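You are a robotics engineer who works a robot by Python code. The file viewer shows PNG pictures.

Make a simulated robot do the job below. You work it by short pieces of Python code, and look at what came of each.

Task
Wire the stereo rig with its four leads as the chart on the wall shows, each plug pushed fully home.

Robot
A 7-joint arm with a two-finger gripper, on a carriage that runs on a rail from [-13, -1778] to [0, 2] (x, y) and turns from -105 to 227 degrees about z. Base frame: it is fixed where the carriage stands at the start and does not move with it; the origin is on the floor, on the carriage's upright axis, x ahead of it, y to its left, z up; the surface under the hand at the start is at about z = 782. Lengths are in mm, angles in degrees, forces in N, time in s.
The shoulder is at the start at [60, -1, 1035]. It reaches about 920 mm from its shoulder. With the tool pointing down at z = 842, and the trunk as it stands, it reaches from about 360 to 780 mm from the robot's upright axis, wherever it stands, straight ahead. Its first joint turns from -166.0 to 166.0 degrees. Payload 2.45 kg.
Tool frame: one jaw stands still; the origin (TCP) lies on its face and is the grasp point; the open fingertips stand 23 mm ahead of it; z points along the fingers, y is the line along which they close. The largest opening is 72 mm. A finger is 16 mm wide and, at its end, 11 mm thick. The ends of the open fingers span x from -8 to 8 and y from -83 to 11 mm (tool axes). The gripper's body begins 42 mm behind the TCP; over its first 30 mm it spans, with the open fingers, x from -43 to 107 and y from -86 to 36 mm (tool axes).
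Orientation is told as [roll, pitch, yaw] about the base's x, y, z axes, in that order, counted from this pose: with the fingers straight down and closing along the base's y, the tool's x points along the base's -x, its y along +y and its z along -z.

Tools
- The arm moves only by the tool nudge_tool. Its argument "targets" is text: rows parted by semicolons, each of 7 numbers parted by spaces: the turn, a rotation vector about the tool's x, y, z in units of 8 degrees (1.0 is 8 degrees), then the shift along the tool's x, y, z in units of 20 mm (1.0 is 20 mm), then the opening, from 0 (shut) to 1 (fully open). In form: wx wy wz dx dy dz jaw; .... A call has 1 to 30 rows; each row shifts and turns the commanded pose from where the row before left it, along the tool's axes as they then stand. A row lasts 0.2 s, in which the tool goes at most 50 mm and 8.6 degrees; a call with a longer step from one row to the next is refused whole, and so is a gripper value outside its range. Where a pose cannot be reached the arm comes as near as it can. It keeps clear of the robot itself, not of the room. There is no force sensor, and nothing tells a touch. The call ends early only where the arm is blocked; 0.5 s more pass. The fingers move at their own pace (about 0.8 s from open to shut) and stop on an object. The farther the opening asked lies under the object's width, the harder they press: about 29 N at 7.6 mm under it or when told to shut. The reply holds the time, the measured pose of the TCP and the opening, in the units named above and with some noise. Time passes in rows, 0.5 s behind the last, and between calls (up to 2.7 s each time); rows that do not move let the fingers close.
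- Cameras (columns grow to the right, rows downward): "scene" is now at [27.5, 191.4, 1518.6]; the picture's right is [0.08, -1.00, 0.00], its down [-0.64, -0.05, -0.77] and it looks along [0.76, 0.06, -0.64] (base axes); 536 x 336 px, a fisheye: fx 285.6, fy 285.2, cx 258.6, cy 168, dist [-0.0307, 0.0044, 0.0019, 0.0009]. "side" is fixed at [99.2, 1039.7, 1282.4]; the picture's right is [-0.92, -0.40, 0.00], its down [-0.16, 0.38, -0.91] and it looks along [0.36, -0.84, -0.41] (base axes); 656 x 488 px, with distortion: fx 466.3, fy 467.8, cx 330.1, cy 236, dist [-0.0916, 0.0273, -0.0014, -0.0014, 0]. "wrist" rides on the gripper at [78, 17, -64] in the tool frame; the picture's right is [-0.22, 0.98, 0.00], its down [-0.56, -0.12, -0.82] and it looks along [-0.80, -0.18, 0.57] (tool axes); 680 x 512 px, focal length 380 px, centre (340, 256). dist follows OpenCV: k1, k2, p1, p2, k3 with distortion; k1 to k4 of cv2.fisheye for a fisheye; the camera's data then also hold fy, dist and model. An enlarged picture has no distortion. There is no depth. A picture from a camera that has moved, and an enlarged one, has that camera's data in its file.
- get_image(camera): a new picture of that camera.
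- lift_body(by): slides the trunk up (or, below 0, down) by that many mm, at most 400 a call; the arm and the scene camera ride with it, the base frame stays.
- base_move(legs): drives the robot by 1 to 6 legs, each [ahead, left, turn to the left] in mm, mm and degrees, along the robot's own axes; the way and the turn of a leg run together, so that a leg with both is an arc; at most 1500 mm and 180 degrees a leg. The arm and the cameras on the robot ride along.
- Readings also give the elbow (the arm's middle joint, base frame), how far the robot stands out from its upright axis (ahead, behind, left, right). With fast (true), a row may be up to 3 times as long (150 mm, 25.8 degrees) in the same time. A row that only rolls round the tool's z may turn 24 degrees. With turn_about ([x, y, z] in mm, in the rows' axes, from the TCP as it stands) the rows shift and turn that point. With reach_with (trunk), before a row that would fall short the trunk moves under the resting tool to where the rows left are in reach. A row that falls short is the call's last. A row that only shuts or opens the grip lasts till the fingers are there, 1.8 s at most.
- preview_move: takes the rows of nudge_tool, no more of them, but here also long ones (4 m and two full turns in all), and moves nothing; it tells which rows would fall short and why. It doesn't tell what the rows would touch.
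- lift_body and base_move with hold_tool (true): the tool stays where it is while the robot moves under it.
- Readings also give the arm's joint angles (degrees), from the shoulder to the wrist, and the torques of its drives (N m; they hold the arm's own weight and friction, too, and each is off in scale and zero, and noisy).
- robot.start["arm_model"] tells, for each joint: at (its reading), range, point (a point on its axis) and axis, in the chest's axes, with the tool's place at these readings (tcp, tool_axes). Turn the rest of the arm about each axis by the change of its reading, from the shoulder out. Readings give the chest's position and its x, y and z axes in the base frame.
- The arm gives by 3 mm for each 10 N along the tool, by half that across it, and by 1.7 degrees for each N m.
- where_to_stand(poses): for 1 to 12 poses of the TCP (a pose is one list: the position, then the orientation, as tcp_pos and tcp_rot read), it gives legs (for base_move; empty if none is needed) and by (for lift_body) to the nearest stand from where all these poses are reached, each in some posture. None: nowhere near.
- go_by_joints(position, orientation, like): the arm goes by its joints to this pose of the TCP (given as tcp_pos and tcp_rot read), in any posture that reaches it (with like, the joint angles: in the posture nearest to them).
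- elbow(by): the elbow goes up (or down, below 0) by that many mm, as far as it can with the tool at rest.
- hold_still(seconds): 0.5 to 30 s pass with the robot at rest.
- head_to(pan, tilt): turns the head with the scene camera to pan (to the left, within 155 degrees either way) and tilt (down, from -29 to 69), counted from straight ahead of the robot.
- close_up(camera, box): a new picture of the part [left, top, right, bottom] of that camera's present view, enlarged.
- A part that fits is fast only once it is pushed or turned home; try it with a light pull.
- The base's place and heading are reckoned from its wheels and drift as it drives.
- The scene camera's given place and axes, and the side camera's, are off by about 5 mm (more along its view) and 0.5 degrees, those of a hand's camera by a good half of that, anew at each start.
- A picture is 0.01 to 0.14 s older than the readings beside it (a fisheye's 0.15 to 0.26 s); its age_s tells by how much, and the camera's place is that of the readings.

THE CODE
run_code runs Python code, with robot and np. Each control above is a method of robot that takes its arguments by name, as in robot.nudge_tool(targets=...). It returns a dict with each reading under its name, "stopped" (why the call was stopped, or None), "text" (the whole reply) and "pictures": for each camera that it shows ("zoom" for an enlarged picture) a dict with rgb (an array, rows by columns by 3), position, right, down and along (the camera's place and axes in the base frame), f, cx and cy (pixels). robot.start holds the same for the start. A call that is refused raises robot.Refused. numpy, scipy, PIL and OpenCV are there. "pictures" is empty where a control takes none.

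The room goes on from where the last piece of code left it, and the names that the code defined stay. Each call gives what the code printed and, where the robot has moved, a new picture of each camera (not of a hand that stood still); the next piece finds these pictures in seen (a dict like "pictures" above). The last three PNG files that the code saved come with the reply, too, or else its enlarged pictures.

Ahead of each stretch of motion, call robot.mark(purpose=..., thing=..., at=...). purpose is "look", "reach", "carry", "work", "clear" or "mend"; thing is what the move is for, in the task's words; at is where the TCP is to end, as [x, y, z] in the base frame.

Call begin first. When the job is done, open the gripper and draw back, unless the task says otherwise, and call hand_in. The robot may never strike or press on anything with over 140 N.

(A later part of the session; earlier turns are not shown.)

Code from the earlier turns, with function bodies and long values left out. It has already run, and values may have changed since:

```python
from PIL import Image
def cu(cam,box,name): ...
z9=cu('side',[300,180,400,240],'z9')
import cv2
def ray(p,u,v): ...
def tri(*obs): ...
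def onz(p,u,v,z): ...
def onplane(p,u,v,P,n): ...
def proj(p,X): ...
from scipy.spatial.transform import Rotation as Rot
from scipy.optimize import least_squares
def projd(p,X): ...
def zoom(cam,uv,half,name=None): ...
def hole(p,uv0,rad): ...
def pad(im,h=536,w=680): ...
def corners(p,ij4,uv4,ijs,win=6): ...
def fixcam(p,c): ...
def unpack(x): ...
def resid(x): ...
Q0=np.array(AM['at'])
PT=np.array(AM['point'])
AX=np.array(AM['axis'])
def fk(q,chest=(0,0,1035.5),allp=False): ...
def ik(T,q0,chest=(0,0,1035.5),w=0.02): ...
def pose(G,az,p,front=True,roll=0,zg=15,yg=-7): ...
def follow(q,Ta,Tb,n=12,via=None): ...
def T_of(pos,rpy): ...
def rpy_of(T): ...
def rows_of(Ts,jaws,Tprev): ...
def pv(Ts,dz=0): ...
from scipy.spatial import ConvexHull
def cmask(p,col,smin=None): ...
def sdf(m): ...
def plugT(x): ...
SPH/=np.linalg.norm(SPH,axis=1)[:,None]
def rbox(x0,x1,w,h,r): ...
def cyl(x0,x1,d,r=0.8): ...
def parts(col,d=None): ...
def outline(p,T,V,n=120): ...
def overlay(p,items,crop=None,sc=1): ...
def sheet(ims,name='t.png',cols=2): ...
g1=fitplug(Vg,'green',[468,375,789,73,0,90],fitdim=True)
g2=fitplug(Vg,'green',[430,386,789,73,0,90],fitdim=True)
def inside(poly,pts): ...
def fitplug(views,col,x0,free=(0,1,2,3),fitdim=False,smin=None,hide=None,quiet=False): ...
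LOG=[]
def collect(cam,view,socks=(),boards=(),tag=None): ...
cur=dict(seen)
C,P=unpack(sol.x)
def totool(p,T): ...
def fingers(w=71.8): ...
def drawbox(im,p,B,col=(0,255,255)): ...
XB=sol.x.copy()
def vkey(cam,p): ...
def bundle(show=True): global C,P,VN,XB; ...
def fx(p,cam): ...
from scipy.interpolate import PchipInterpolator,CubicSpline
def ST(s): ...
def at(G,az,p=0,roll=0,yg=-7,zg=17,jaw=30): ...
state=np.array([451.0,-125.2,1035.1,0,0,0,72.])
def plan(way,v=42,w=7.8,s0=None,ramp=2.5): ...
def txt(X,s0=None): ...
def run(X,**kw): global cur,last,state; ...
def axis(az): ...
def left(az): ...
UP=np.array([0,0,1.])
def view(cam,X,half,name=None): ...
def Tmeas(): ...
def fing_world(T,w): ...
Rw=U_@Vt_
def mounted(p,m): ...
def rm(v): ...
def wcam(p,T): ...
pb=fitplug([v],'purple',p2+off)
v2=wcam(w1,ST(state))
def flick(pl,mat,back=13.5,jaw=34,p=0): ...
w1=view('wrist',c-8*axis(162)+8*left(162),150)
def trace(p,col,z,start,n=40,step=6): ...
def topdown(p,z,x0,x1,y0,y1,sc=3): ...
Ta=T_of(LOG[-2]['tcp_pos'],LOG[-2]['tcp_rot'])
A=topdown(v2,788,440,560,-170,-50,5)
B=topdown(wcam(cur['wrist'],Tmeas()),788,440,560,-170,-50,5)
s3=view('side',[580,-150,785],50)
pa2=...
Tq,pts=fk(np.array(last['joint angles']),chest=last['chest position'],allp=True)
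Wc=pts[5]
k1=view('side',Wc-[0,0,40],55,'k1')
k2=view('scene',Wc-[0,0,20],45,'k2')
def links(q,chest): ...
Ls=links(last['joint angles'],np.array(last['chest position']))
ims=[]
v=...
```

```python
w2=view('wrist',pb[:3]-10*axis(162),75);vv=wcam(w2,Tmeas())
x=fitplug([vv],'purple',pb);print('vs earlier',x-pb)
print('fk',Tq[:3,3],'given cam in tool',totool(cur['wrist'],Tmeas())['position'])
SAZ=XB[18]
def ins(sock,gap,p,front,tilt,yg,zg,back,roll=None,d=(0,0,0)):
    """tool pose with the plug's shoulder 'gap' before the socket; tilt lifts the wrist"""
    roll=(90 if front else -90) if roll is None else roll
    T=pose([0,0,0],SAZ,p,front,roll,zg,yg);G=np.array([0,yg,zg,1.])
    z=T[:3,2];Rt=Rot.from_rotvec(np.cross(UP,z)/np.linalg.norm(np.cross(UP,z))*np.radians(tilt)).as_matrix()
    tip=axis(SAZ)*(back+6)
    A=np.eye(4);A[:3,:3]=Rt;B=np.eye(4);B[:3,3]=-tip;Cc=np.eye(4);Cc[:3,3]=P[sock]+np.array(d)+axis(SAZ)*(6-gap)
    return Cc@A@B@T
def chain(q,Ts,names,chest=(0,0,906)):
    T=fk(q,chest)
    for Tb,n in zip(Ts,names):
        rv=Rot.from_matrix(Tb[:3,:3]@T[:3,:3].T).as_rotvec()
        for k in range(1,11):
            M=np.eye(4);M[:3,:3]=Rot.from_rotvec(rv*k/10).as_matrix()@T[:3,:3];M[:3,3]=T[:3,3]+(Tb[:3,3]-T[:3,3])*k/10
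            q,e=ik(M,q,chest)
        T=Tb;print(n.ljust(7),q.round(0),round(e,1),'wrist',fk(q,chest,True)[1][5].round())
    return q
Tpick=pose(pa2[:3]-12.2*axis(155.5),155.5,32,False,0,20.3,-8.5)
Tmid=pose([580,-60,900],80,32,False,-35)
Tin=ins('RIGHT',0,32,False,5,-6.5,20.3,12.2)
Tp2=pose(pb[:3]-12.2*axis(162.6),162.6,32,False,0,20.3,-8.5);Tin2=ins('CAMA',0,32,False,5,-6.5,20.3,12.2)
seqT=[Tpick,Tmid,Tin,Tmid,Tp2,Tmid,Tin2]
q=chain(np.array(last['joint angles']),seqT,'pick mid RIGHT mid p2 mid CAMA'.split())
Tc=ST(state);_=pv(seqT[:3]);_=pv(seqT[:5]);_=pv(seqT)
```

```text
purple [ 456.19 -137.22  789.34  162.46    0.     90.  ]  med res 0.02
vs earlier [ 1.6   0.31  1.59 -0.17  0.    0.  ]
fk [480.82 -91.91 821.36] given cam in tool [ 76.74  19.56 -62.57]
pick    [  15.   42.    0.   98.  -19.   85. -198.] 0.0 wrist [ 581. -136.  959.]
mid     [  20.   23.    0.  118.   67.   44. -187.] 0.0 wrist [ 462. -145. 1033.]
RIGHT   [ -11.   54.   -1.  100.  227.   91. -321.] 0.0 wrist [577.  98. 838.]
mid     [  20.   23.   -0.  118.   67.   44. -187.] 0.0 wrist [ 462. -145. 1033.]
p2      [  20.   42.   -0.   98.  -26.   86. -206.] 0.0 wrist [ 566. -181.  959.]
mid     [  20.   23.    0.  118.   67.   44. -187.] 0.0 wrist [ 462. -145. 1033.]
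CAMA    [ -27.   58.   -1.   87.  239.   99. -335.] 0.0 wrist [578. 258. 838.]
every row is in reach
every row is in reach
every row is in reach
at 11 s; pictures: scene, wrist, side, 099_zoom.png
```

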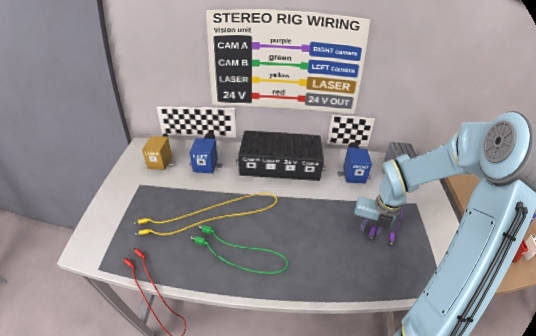

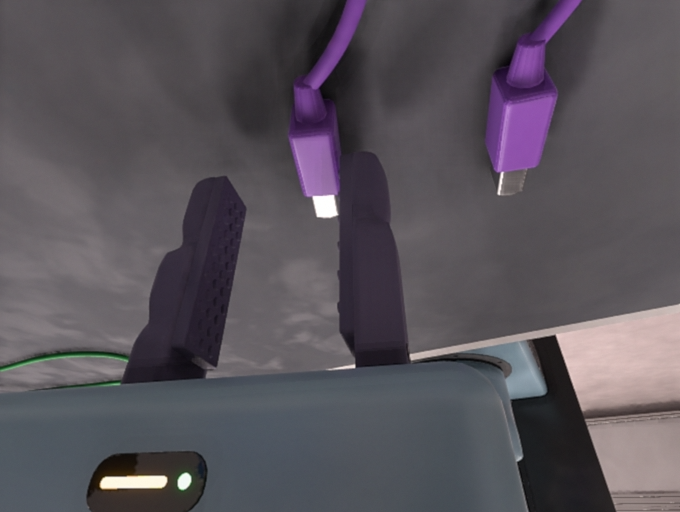

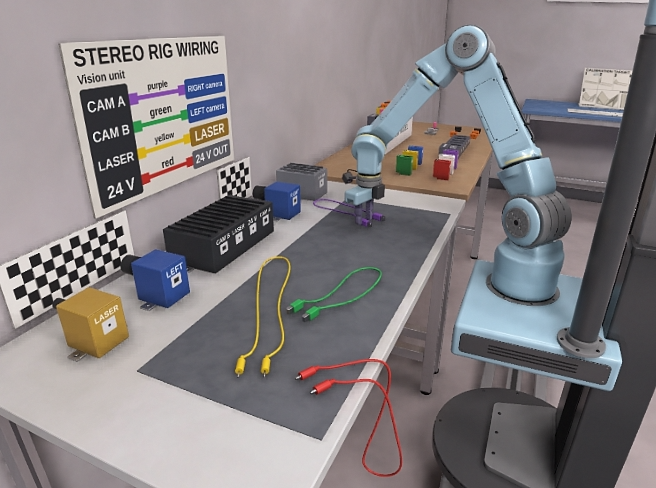

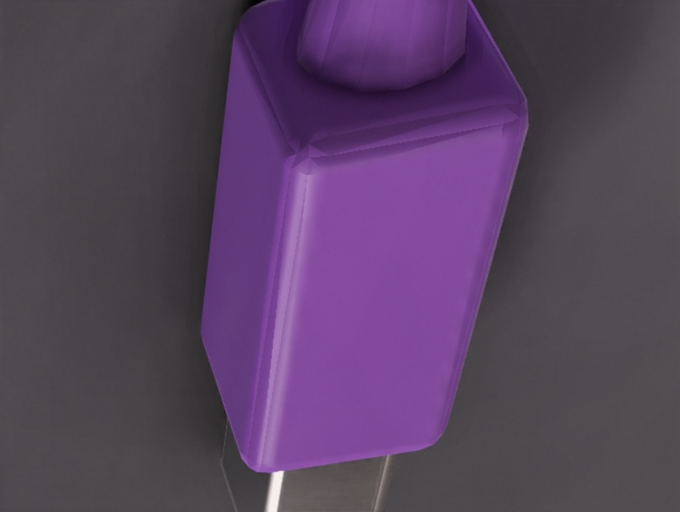

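```python
TC=ST(state);JAW=34.
def box_pts(x0,x1,y0,y1,z0,z1,n=4): return np.array([[x,y,z] for x in np.linspace(x0,x1,n) for y in np.linspace(y0,y1,n) for z in np.linspace(z0,z1,n)])
def ring(r,z): t=np.linspace(0,2*np.pi,24,endpoint=False);return np.stack([r*np.cos(t),r*np.sin(t),0*t+z],1)
camc=np.array([78,17,-64.]);cb=np.array([camc+Rw@[a_,b_,c_] for a_ in(-14,14) for b_ in(-14,14) for c_ in(0,-28)])
HAND=dict(body=box_pts(-23,23,-86,36,-80,-42,6),motor=box_pts(-43,-20,-20,25,-85,-42),cam=cb,flange=np.vstack([ring(35,-80),ring(35,-105),ring(42,-115),ring(42,-150)]),wrist=SPH*48+[0,0,-181.6])
MAT=780.5
def obstacles():
    o={}
    for n,y0,y1,d in(('LASER',-34,34,70),('LEFT',-34,34,70),('RIGHT',-34,34,70),('OUT',-43,43,130)): o[n]=(P[n]+[0,y0,-48],P[n]+[d,y1,44 if n=='OUT' else 39])
    o['VU']=(P['CAMA']+[0,-40,-48],P['CAMB']+[110,40,44])
    for n in DONE: o['plug'+n]=(P[n]+[-38,-8,-8],P[n]+[0,8,8])
    return o
DONE=[]
def clear(Ts,jaws):
    best={}
    for i,(T,j) in enumerate(zip(Ts,jaws)):
        H=dict(HAND);H['fing']=np.vstack([box_pts(-8,8,0,13,-42,23),box_pts(-8,8,-j-13,-j,-42,23)])
        for hn,V in H.items():
            X=V@T[:3,:3].T+T[:3,3];c={'table':X[:,2].min()-MAT}
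            for on,(lo,hi) in obstacles().items(): c[on]=np.linalg.norm(np.maximum(0,np.maximum(lo-X,X-hi)),axis=1).min()
            for on,d in c.items():
                if d<best.get((hn,on),(20,))[0]: best[hn,on]=(round(d,1),i)
    print('near:',{k[0]+'-'+k[1]:(float(v[0]),v[1]) for k,v in best.items()})
def path(way,v=42,w=7.8,ramp=2.5,T0_=None,j0=None,ref=(0,0,15)):
    """way: list of (T,jaw); smooth rows through them"""
    Ts=[TC if T0_ is None else T0_]+[x[0] for x in way];js=[JAW if j0 is None else j0]+[x[1] for x in way];ref=np.array(ref,float)
    qs=[Rot.from_matrix(T[:3,:3]).as_quat() for T in Ts]
    for i in range(1,len(qs)):
        if qs[i]@qs[i-1]<0: qs[i]=-qs[i]
    q0i=Rot.from_quat(qs[0]).inv()
    W=np.array([np.r_[T[:3,:3]@ref+T[:3,3],q,j] for T,q,j in zip(Ts,qs,js)])
    def mk(x):
        T=np.eye(4);T[:3,:3]=Rot.from_quat(x[3:7]).as_matrix();T[:3,3]=x[:3]-T[:3,:3]@ref;return T
    def cost(a,b):
        qa,qb=a[3:7]/np.linalg.norm(a[3:7]),b[3:7]/np.linalg.norm(b[3:7])
        return max(np.linalg.norm(a[:3]-b[:3])/v,np.degrees(4*np.arcsin(np.linalg.norm(qa-qb)/2))/w,1e-6)
    u=np.r_[0,np.cumsum([max(cost(a,b),0.3)**0.7 for a,b in zip(W,W[1:])])]
    sp=PchipInterpolator(u,W) if len(W)>2 else (lambda t:W[0]+np.outer(t/u[-1],W[1]-W[0]))
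    uu=np.linspace(0,u[-1],400);X=sp(uu);c=np.r_[0,np.cumsum([cost(a,b) for a,b in zip(X,X[1:])])]
    L=c[-1];n=1
    while True:
        k=np.arange(n)+0.5;vel=np.minimum(1,np.minimum(k,n-k)/ramp)
        if vel.sum()>=L: break
        n+=1
    X=sp(np.interp(np.cumsum(vel)/vel.sum()*L,c,uu))
    return [(mk(x),float(x[7])) for x in X]
def rtxt(R,T0_=None): return rows_of([x[0] for x in R],[min(max(x[1]/72,0),1) for x in R],TC if T0_ is None else T0_)
def check(R,held=None,prev=True):
    print(len(R),'rows');clear([x[0] for x in R],[held or x[1] for x in R])
    if prev: print(robot.preview_move(targets=rtxt(R[:30]))['text'])
def go(R,**kw):
    global TC,JAW,last
    assert len(R)<=30
    r=robot.nudge_tool(targets=rtxt(R),**kw);TC=R[-1][0].copy();JAW=R[-1][1];last=r;LOG.append((r,TC))
    Tm=Tmeas()
    print(len(R),'rows; t',r['time_s'],'stopped',r['stopped'],'| cmd',TC[:3,3],'\n  err',Tm[:3,3]-TC[:3,3],np.degrees(Rot.from_matrix(Tm[:3,:3]@TC[:3,:3].T).as_rotvec()),'grip',r['grip_width'],'q',r['joint angles'],'\n  tau',r['joint torques'],'chest',r['chest position'][2])
    extra=[l for l in r['text'].split('\n') if l.split(':')[0] not in('time_s','tcp_pos','tcp_rot','grip_width','joint angles','joint torques','elbow','trunk travel left (down, up)','robot x, y, heading','stands out','chest position','chest axes','head pan, tilt')]
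    if extra: print('  ',extra)
    return r
def sh(T,d): A=T.copy();A[:3,3]+=np.array(d,float);return A
def mark(purpose,thing,T): robot.mark(purpose=purpose,thing=thing,at=[float(x) for x in T[:3,3].round()])
vc=wcam(w1,TC)
pc=fitplug([vc],'purple',pa2+[-.8,-3.1,0,0,0,0],free=(0,1,2,3,5),hide=[[outline(vc,np.eye(4),B) for B in fing_world(TC,34)]])
G=pc[:3]-12.2*axis(pc[3]);G[2]=MAT+8
Tg=pose(G,pc[3],32,False,0,19.8,-8.2)
Tm_=pose(G+UP*9,pc[3]+3,12,False,0,19.8,-9.5)
R=path([(Tm_,28),(Tg,22)],v=10,w=7,ramp=1.5)
for T,j in R: print(((fing_world(T,j)[0]-G)@left(pc[3])).min().round(1),(fing_world(T,j)[0][:,2].min()-MAT).round(1),end=' | ')
R+=[(Tg,0.)];check(R)
```

```text
purple [474.99 -82.3  787.79 155.31  -2.61  91.33]  med res 0.05
7.1 17.2 | 8.1 14.6 | 8.4 11.8 | 8.3 8.7 | 8.4 5.5 | 8.3 2.2 | 8.2 1.0 | 8 rows
near: {'fing-table': (1.0, 6)}
every row is in reach
at 11 s; pictures: scene, wrist, side
```

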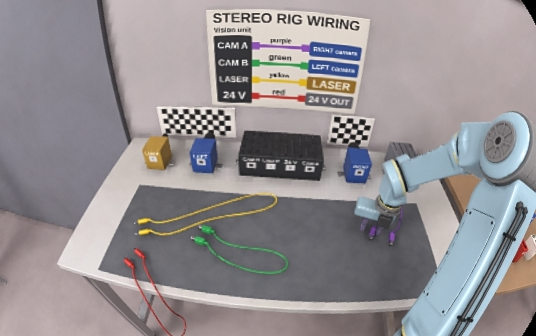

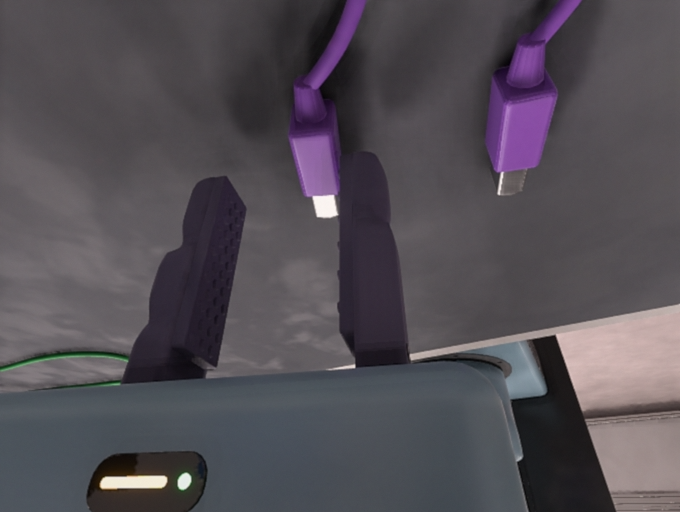

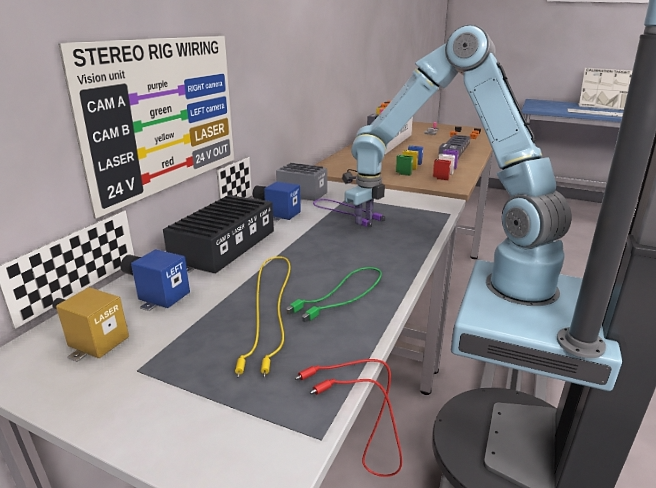

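```python
Tg=pose(G,pc[3],32,False,0,20.9,-8.2)
R=path([(Tm_,28),(Tg,22)],v=10,w=7,ramp=1.5)
mark('reach','purple lead, first plug',Tg)
r=go(R)
def fresh():
    for c in('scene','side','wrist'): cur[c]=robot.get_image(camera=c)['pictures'][c]
def wview(X,half,T=None):
    T=TC if T is None else T
    uv=proj(wcam(cur['wrist'],T),X);return wcam(zoom('wrist',uv,half),T)
def fhide(v,T,w): return [outline(v,np.eye(4),B) for B in fing_world(T,w)]
fresh()
w1=wview(G,130);s1=view('side',G+[0,0,25],40)
pc2=fitplug([w1],'purple',pc,free=(0,1,2,3,4,5),hide=[fhide(w1,TC,22)])
print('in tool',(np.linalg.inv(TC)@np.r_[pc2[:3]-12.2*axis(pc2[3]),1])[:3])
sheet([overlay(w1,[('purple',pc2)]),s1['rgb']])
```

```text
7 rows; t 12.6 stopped None | cmd [492.71 -99.48 806.22] 
  err [ 0.39  0.88 -0.22] [-0.04 -0.09  0.09] grip 21.7 q [44.1, 51.0, 46.1, 97.8, -49.5, 91.1, -171.6] 
  tau [-0.26, -21.18, 5.66, -5.03, 0.36, 0.48, -0.08] chest 905.3
   ["joints allow a turn about the tool's z of: [360.0, -10.0]"]
purple [461.35 -71.44 780.56 163.15 -11.57  91.53]  med res 0.24
in tool [-10.25 -14.04  36.66]
at 13 s; pictures: scene, wrist, side, t.png
```

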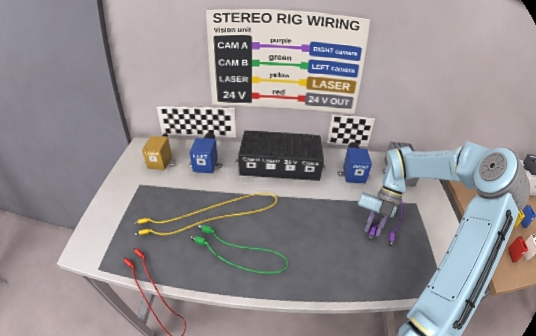

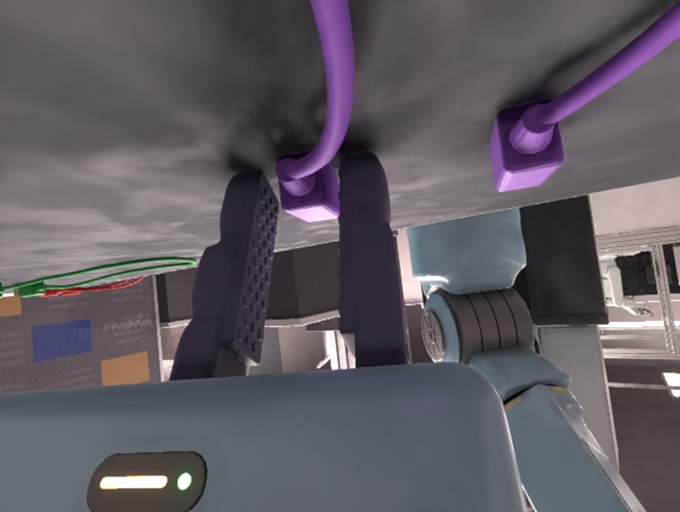

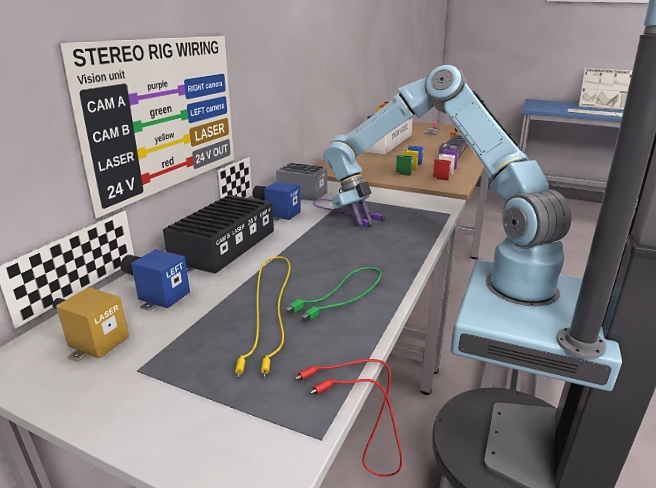

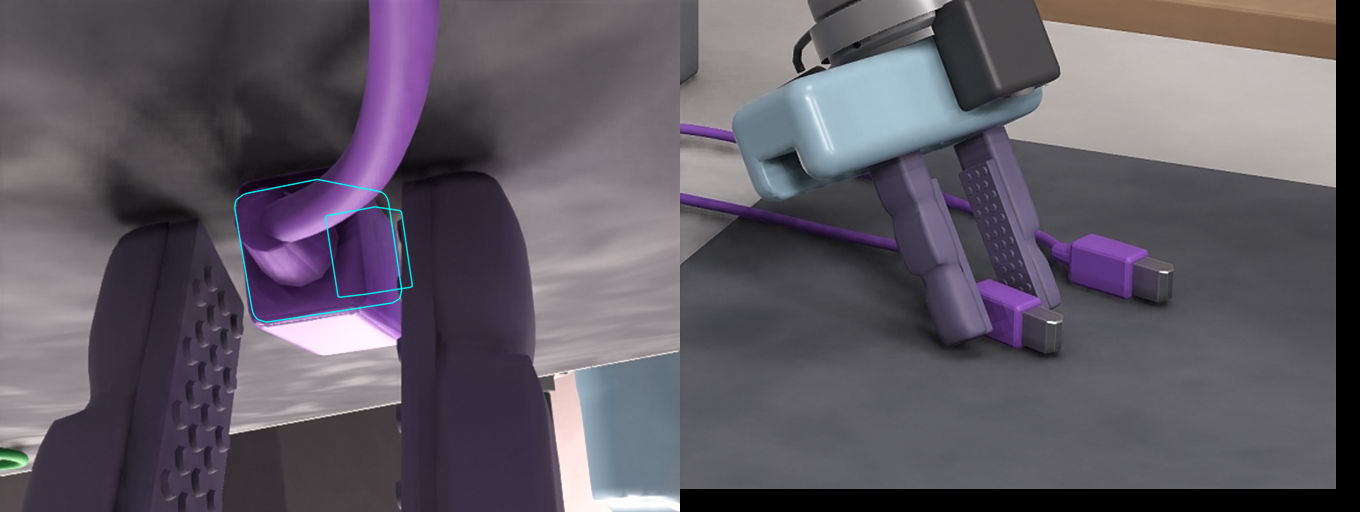

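```python
r=go([(TC,0.)])
fresh()
w1=wview(G,75);s1=view('side',G+[0,0,5],28);e1=view('scene',G,25)
Image.fromarray(w1['rgb']).save('w1.png')
ax_=axis(pc[3]);x0=np.r_[pc[:3]+1.7*left(pc[3]),pc[3],0,90];x0[2]=MAT+8
sheet([overlay(w1,[('purple',x0)]),overlay(s1,[('purple',x0)]),overlay(e1,[('purple',x0)])])
```

```text
1 rows; t 13.4 stopped None | cmd [492.71 -99.48 806.22] 
  err [ 0.39  0.98 -0.22] [-0.04 -0.09  0.09] grip 11.9 q [44.1, 51.0, 46.0, 97.8, -49.5, 91.1, -171.6] 
  tau [-0.11, -21.11, 5.87, -4.87, 0.3, 0.39, -0.08] chest 905.3
   ["joints allow a turn about the tool's z of: [360.0, -10.0]"]
at 13 s; pictures: scene, wrist, side, w1.png, t.png
```

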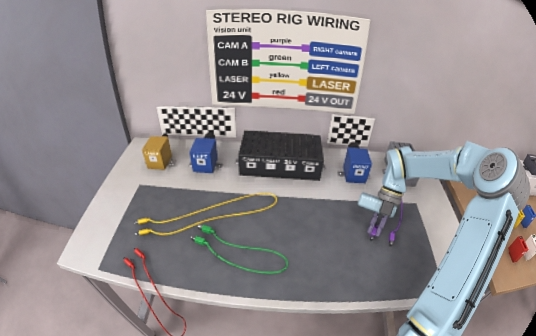

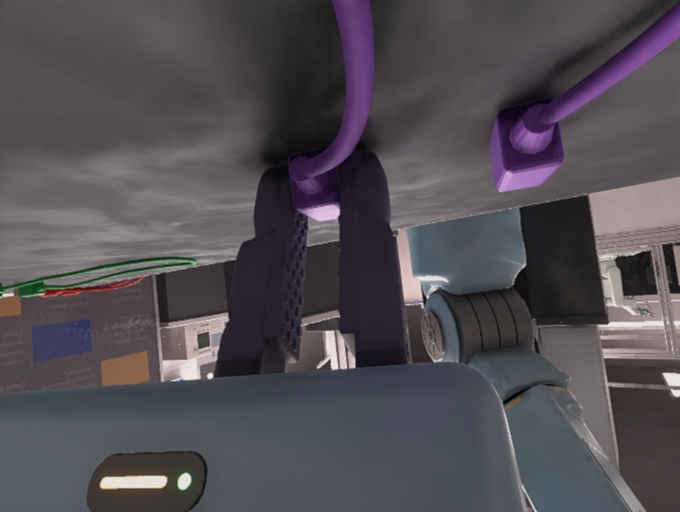

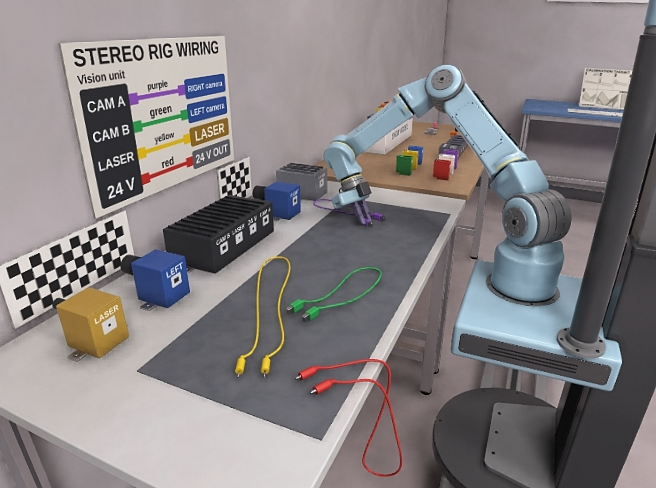

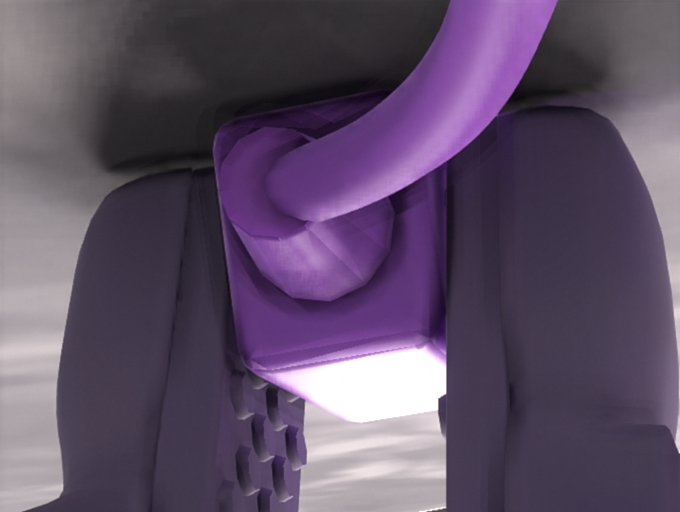

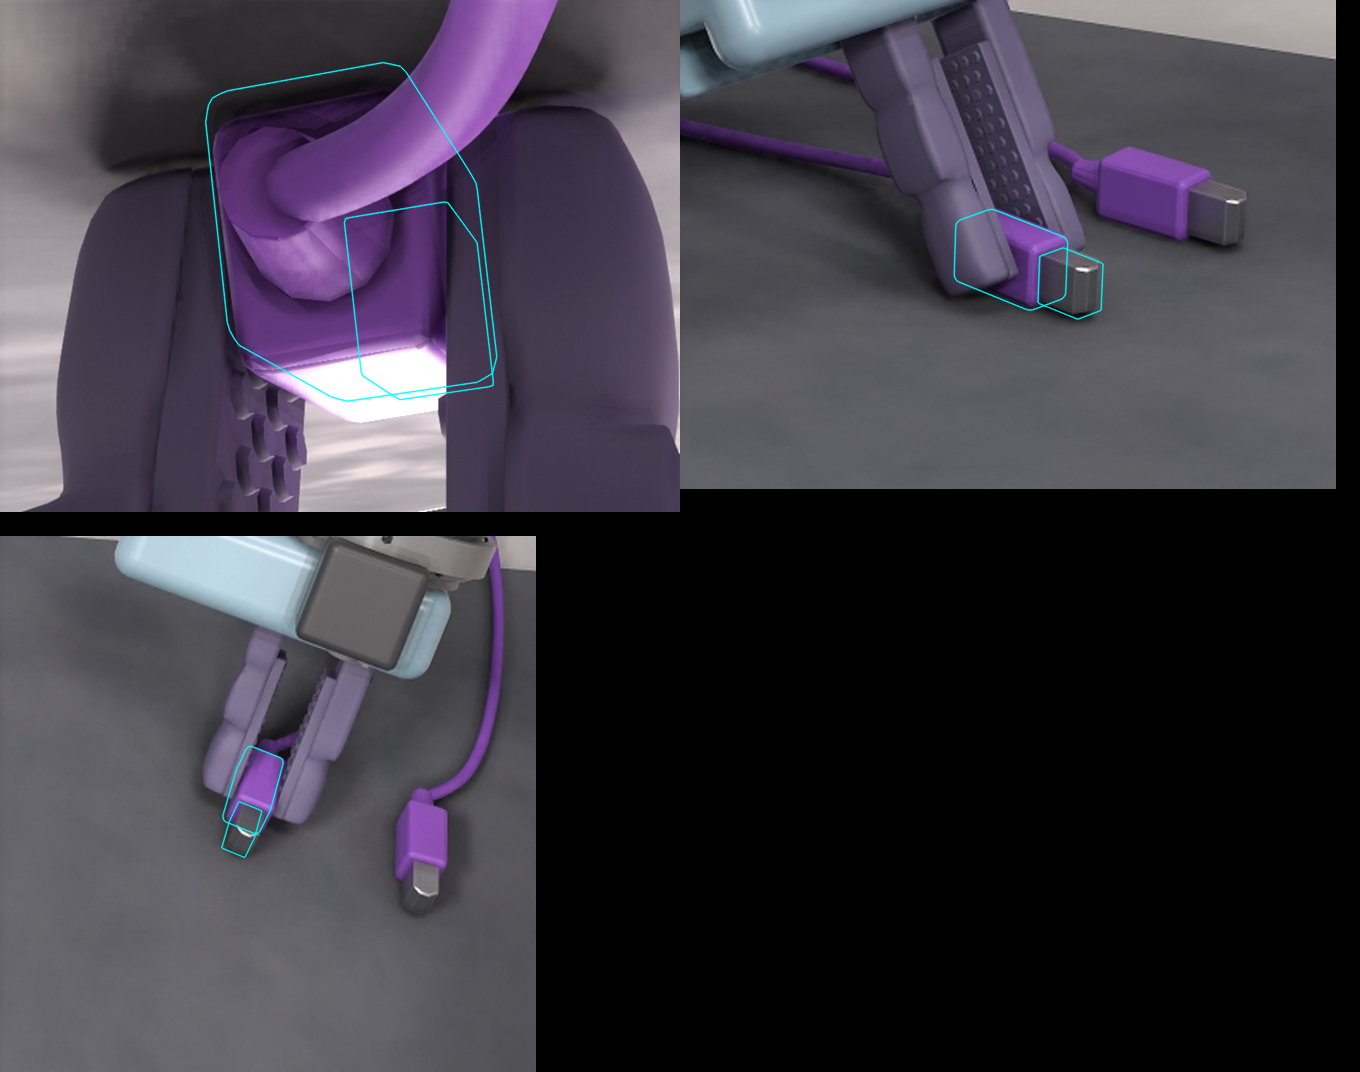

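```python
def fitpts(p,col,x0,pts,sig=(1.5,1.5,1.5,.3,2,.5)):
    B=parts(col)[0];x0=np.array(x0,float);pts=np.array(pts,float)
    def f(x):
        uv=proj(p,B@plugT(x)[:3,:3].T+x[:3]);h=ConvexHull(uv);d=(pts@h.equations[:,:2].T+h.equations[:,2]).max(1)
        return np.r_[d/1.5,(x-x0)/sig]
    s=least_squares(f,x0,jac=lambda v:np.stack([(f(v+e*0.02)-f(v-e*0.02))/0.04 for e in np.eye(6)],1));print(s.x,s.x-x0,'res px',s.fun[:len(pts)]*1.5);return s.x
xh=fitpts(w1,'purple',x0,[(215,150),(228,270),(238,350),(250,114),(300,103),(370,91),(270,381),(330,410),(380,418),(430,411)])
H=np.linalg.inv(TC)@plugT(xh);print(H)
sheet([overlay(w1,[('purple',xh)])],cols=1)
def seat(sock,gap,H,tilt,rollto,d=(0,0,0)):
    """tool pose with the held plug's shoulder 'gap' before the socket; tilt lifts the wrist, about the plug's nose"""
    Pl=plugT([0,0,0,SAZ,0,rollto]);T=Pl@np.linalg.inv(H)
    z=T[:3,2];k=np.cross(UP,z);A=np.eye(4);A[:3,:3]=Rot.from_rotvec(k/np.linalg.norm(k)*np.radians(tilt)).as_matrix()
    nose=axis(SAZ)*np.clip((13+gap)/2,6,13)
    return sh(A@sh(T,-nose),P[sock]+np.array(d,float)+nose-axis(SAZ)*gap)
Tpre=seat('RIGHT',45,H,5,0,(0,0,14));print(Tpre)
def slerp(A,B,f,pos,ref=(0,0,15)):
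    rv=Rot.from_matrix(B[:3,:3]@A[:3,:3].T).as_rotvec();T=np.eye(4);T[:3,:3]=Rot.from_rotvec(rv*f).as_matrix()@A[:3,:3];T[:3,3]=np.array(pos)-T[:3,:3]@np.array(ref,float);return T
print(np.degrees(Rot.from_matrix(Tpre[:3,:3]@TC[:3,:3].T).as_rotvec()))
G0=TC[:3,:3]@[0,0,15]+TC[:3,3];G1=Tpre[:3,:3]@[0,0,15]+Tpre[:3,3]
way=[(slerp(TC,Tpre,0.06,G0+[2,3,35]),0),(slerp(TC,Tpre,0.4,[540,-55,875]),0),(slerp(TC,Tpre,0.8,[610,-62,872]),0),(Tpre,0)]
R=path(way);check(R,12)
q=chain(np.array(last['joint angles']),[x[0] for x in R[3::4]]+[Tpre,seat('RIGHT',0,H,5,0)],list('abcdefghij'))
clear([seat('RIGHT',0,H,5,0)],[12])
```

```text
[474.11 -84.36 790.07 155.45  -0.19  89.82] [-0.17 -0.51  1.57  0.14 -0.19 -0.18] res px [ 0.24  0.71 -0.3  -0.99  0.84  0.07 -0.   -1.36  0.42  0.77]
[[ -0.85  -0.53  -0.   -11.13]
 [  0.     0.    -1.    -5.96]
 [  0.53  -0.85  -0.    26.  ]
 [  0.     0.     0.     1.  ]]
[[ -0.85  -0.04   0.52 626.3 ]
 [ -0.52   0.08  -0.85 -57.15]
 [ -0.    -1.    -0.09 837.42]
 [  0.     0.     0.     1.  ]]
[ -26.41 -107.4  -116.22]
23 rows
near: {'fing-table': (9.4, 0)}
every row is in reach
a       [  16.   30.   -0.  106.   -6.   70. -184.] 0.0 wrist [ 531. -135. 1033.]
b       [  12.   21.   -0.  117.   13.   37. -160.] 0.0 wrist [ 477.  -90. 1060.]
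c       [   3.   19.   -3.  126.   33.   -3. -137.] 0.0 wrist [ 446.  -37. 1031.]
d       [  -4.   27.   -0.  127.   61.  -44. -117.] 0.0 wrist [453.  24. 977.]
e       [-10.  41.  -0. 118.  88. -80. -93.] 0.0 wrist [499.  79. 898.]
f       [-12.  49.  -0. 110. 101. -94. -81.] 0.0 wrist [531.  97. 853.]
g       [-11.  54.   0. 100. 100. -91. -87.] 0.0 wrist [576.  96. 839.]
near: {'body-table': (10.4, 0), 'cam-table': (11.0, 0), 'flange-table': (11.0, 0), 'wrist-table': (10.9, 0), 'fing-RIGHT': (3.4, 0)}
at 13 s; pictures: scene, wrist, side, t.png
```

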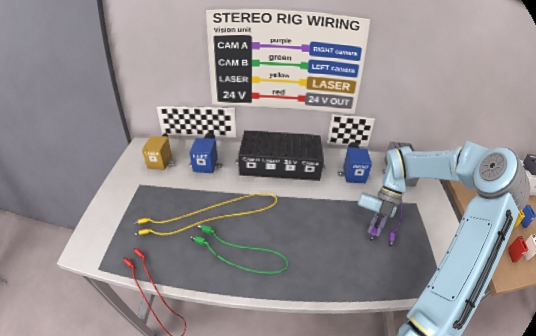

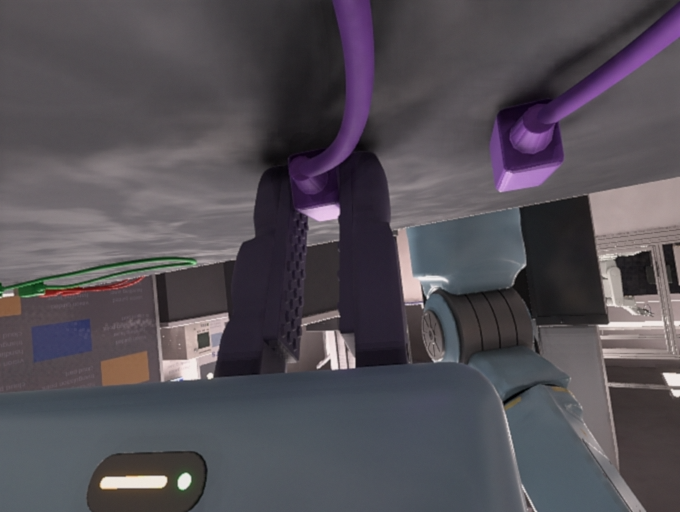

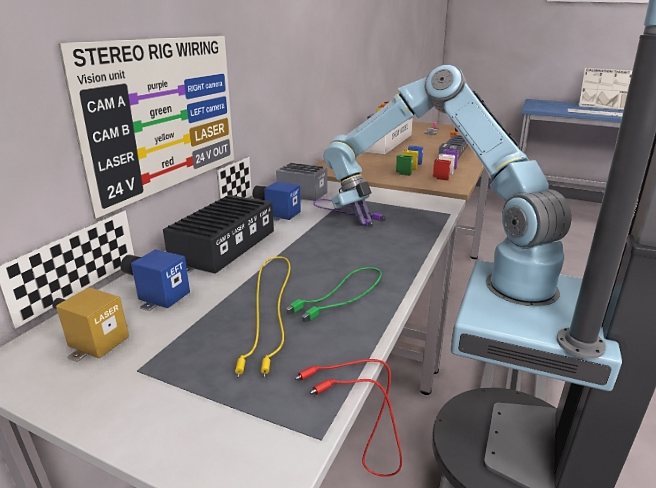

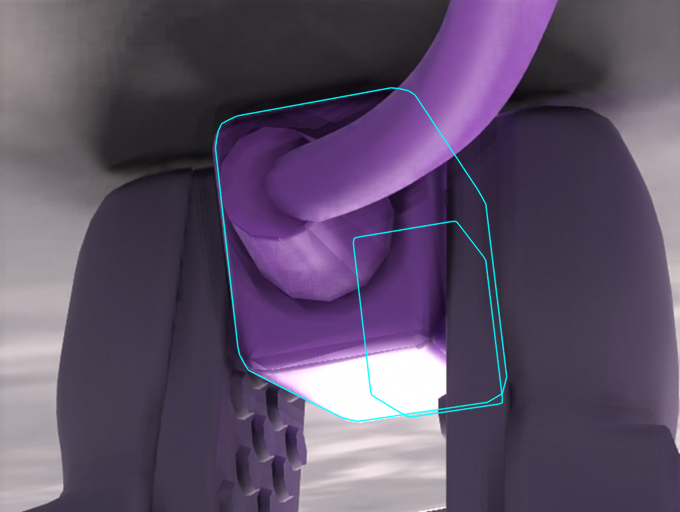

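```python
mark('carry','purple lead, plug for the RIGHT camera',Tpre)
r=go(R)
fresh()
w1=wview(P['RIGHT']-[25,0,-5],130);e1=view('scene',P['RIGHT']-[50,-20,0],45);s1=view('side',[600,40,830],70)
Pl=TC@H
sheet([overlay(w1,[('purple',Pl)]),overlay(e1,[('purple',Pl)]),s1['rgb']])
```

```text
23 rows; t 19.0 stopped None | cmd [626.3  -57.15 837.42] 
  err [0.6  1.05 0.08] [0.01 0.02 0.04] grip 11.9 q [-59.2, 96.8, -88.0, 110.0, 41.1, 10.6, -38.9] 
  tau [0.49, -20.88, -10.33, 0.93, -0.44, -0.74, 0.03] chest 905.4
   ["joints allow a turn about the tool's z of: [250.0, -240.0]"]
at 19 s; pictures: scene, wrist, side, t.png
```

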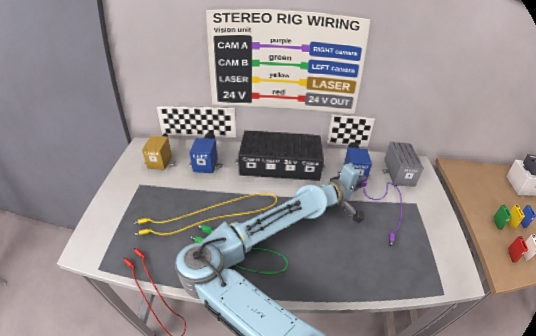

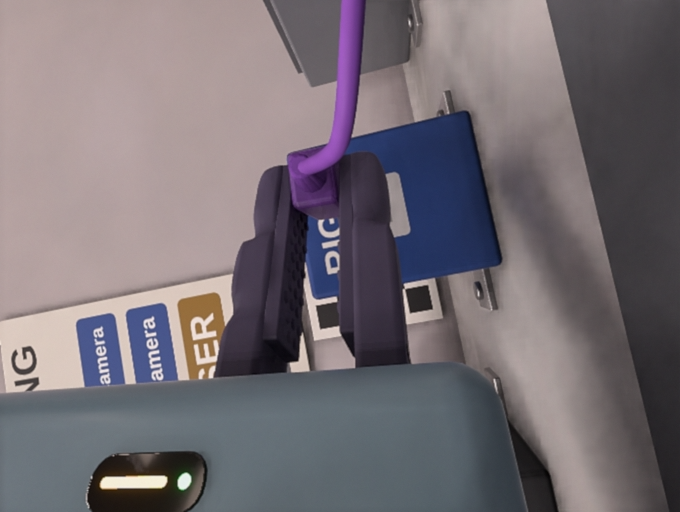

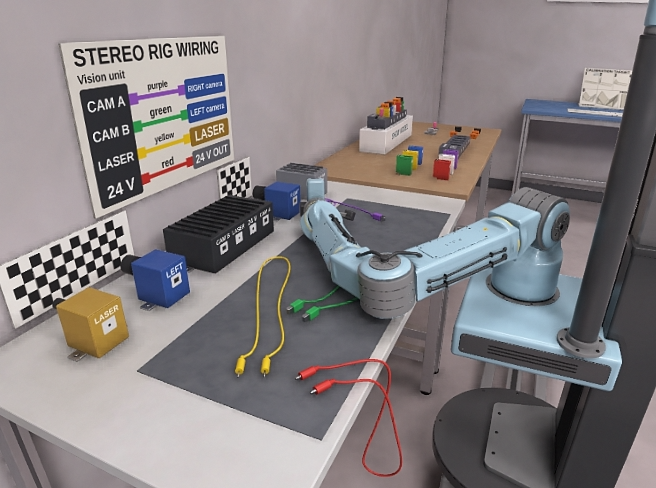

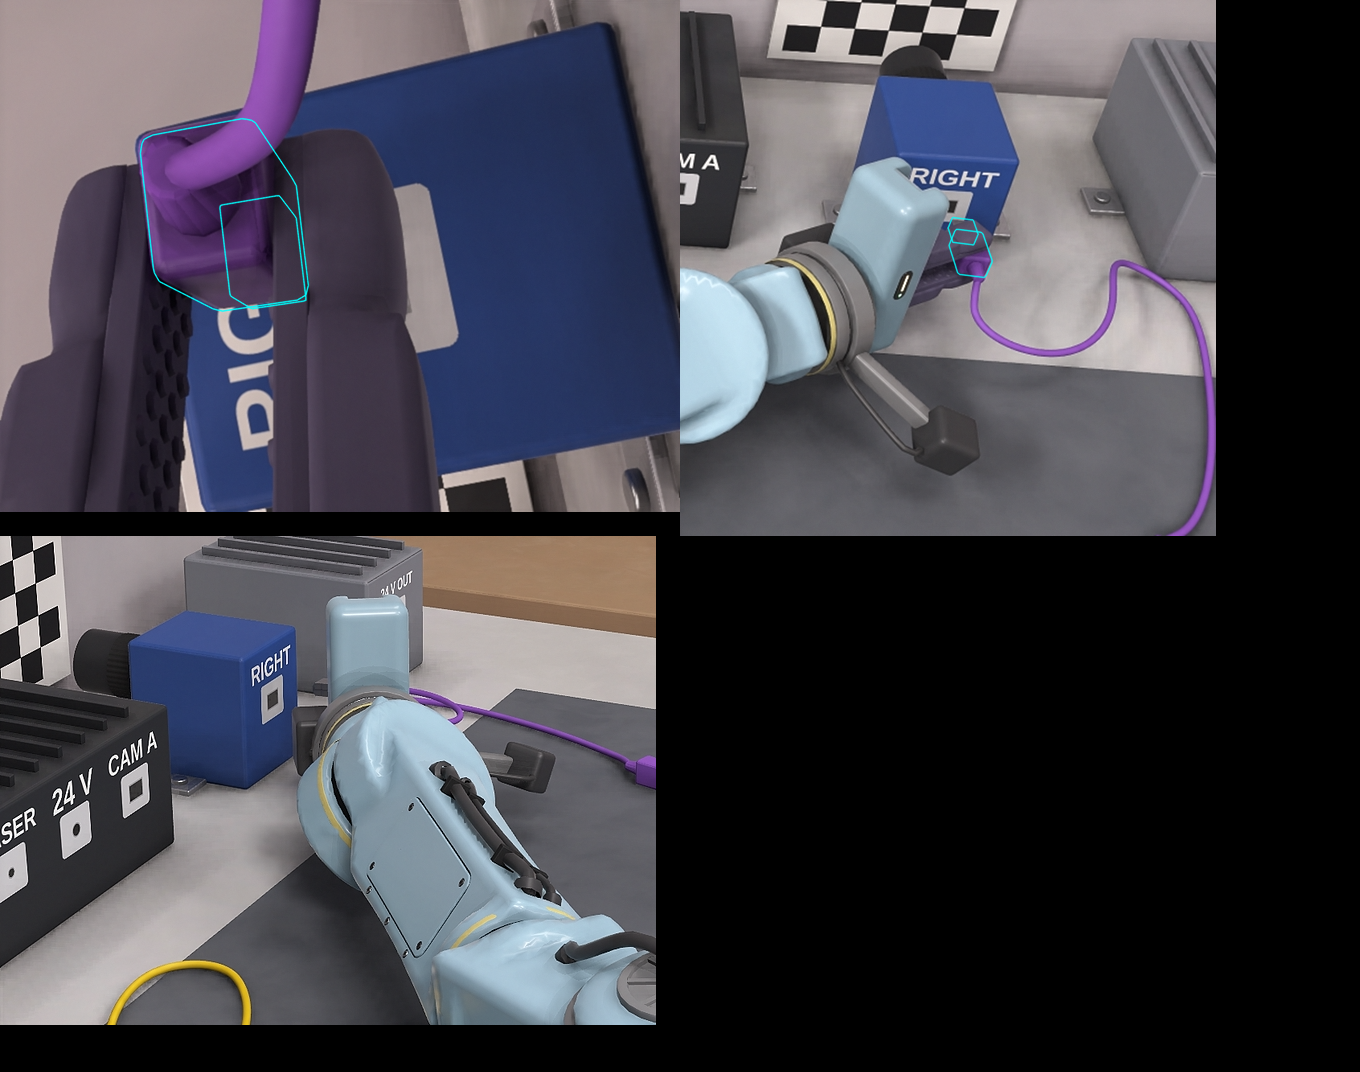

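```python
print(last['elbow'])
q=np.array(last['joint angles']);ch=np.array(last['chest position'])
def swivel(q,ch,steps=12,dz=25):
    T=fk(q,ch)
    for k in range(steps):
        ez=fk(q,ch,True)[1][3][2]+dz;q0=q.copy()
        def f(x):
            A,p=fk(x,ch,True)
            return np.r_[A[:3,3]-T[:3,3],np.degrees(Rot.from_matrix(A[:3,:3]@T[:3,:3].T).as_rotvec())*3,(p[3][2]-ez)*0.2,0.003*(x-q0)]
        q=least_squares(f,q).x;print(q.round(),fk(q,ch,True)[1][3].round())
    return q
_=swivel(q,ch)
g=view('side',g1[:3]+[-20,0,0],40)
_=fitplug([g],'green',g1,free=(0,1,3));_=fitplug([g],'green',g2,free=(0,1,3));print(g1,g2)
```

```text
[303.0, 325.8, 857.3]
[-59.  93. -84. 110.   9.   8.  -8.] [302. 326. 881.]
[-58.  89. -81. 110. -31.   9.  29.] [305. 325. 906.]
[-58.  85. -77. 110. -56.  13.  51.] [308. 321. 931.]
[-57.  81. -73. 110. -71.  17.  61.] [312. 315. 956.]
[-55.  77. -69. 110. -80.  23.  65.] [317. 306. 981.]
[-54.  73. -65. 110. -87.  29.  67.] [ 322.  294. 1006.]
[-51.  69. -60. 110. -93.  36.  67.] [ 328.  279. 1031.]
[-48.  65. -54. 110. -99.  43.  65.] [ 335.  260. 1056.]
[ -44.   61.  -47.  110. -105.   51.   63.] [ 343.  234. 1081.]
[ -38.   56.  -37.  110. -112.   61.   59.] [ 353.  200. 1106.]
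[ -28.   51.  -22.  110. -121.   75.   53.] [ 367.  144. 1131.]
[ -12.   49.    0.  110. -135.   93.   42.] [ 384.   66. 1143.]
green [469.21 374.74 789.19  75.49   0.    90.  ]  med res 0.13
green [430.63 385.3  789.21  75.57   0.    90.  ]  med res 0.13
[469.42 375.74 789.19  75.49   0.    90.  ] [430.8  386.1  789.21  75.15   0.    90.  ]
at 19 s; pictures: 131_zoom.png
```

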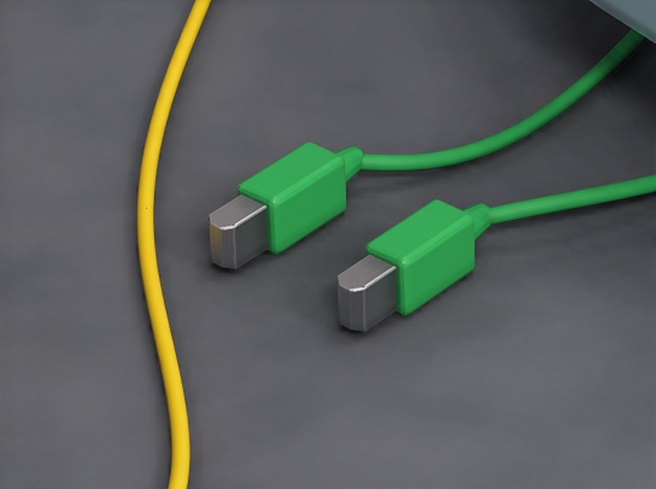

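```python
R_carry1=R;q_carry1=(LOG[-2][0]['joint angles'],LOG[-1][0]['joint angles'],LOG[-2][1])
mark('mend','raise the elbow clear of the table',TC)
r=robot.elbow(by=220);print(r['text']);last=r;LOG.append((r,TC))
Tm=Tmeas();print(Tm[:3,3]-TC[:3,3],np.degrees(Rot.from_matrix(Tm[:3,:3]@TC[:3,:3].T).as_rotvec()))
fresh()
w1=wview(P['RIGHT']-[25,0,-5],130);e1=view('scene',P['RIGHT']-[20,0,0],25);s1=view('side',P['RIGHT']-[20,0,0],25)
Pl=TC@H
sheet([overlay(w1,[('purple',Pl)]),overlay(e1,[('purple',Pl)]),overlay(s1,[('purple',Pl)])])
```

```text
time_s: 22.2
tcp_pos: [626.5, -56.5, 837.4]
tcp_rot: [-84.8, -0.1, 31.6]
grip_width: 11.9
joint angles: [-58.5, 89.4, -81.4, 110.1, -25.4, 8.4, 24.6]
joint torques: [0.44, -20.05, -10.59, -0.38, -0.26, 0.35, -0.01]
elbow: [305.4, 325.5, 903.1]
out of reach, approached as far as the arm can: row 1
trunk travel left (down, up): [-388.0, 202.0]
robot x, y, heading: [2.1, 1.0, 0.1]
stands out: [648.0, 228.0, 402.0, 1988.0]
chest position: [-0.3, -0.9, 904.5]
chest axes: [[1.0, 0.0, 0.0], [0.0, 1.0, 0.0], [0.0, 0.0, 1.0]]
head pan, tilt: [4.8, 39.9]
[ 0.2   0.65 -0.02] [ 0.04  0.16 -0.06]
at 22 s; pictures: scene, wrist, side, t.png
```

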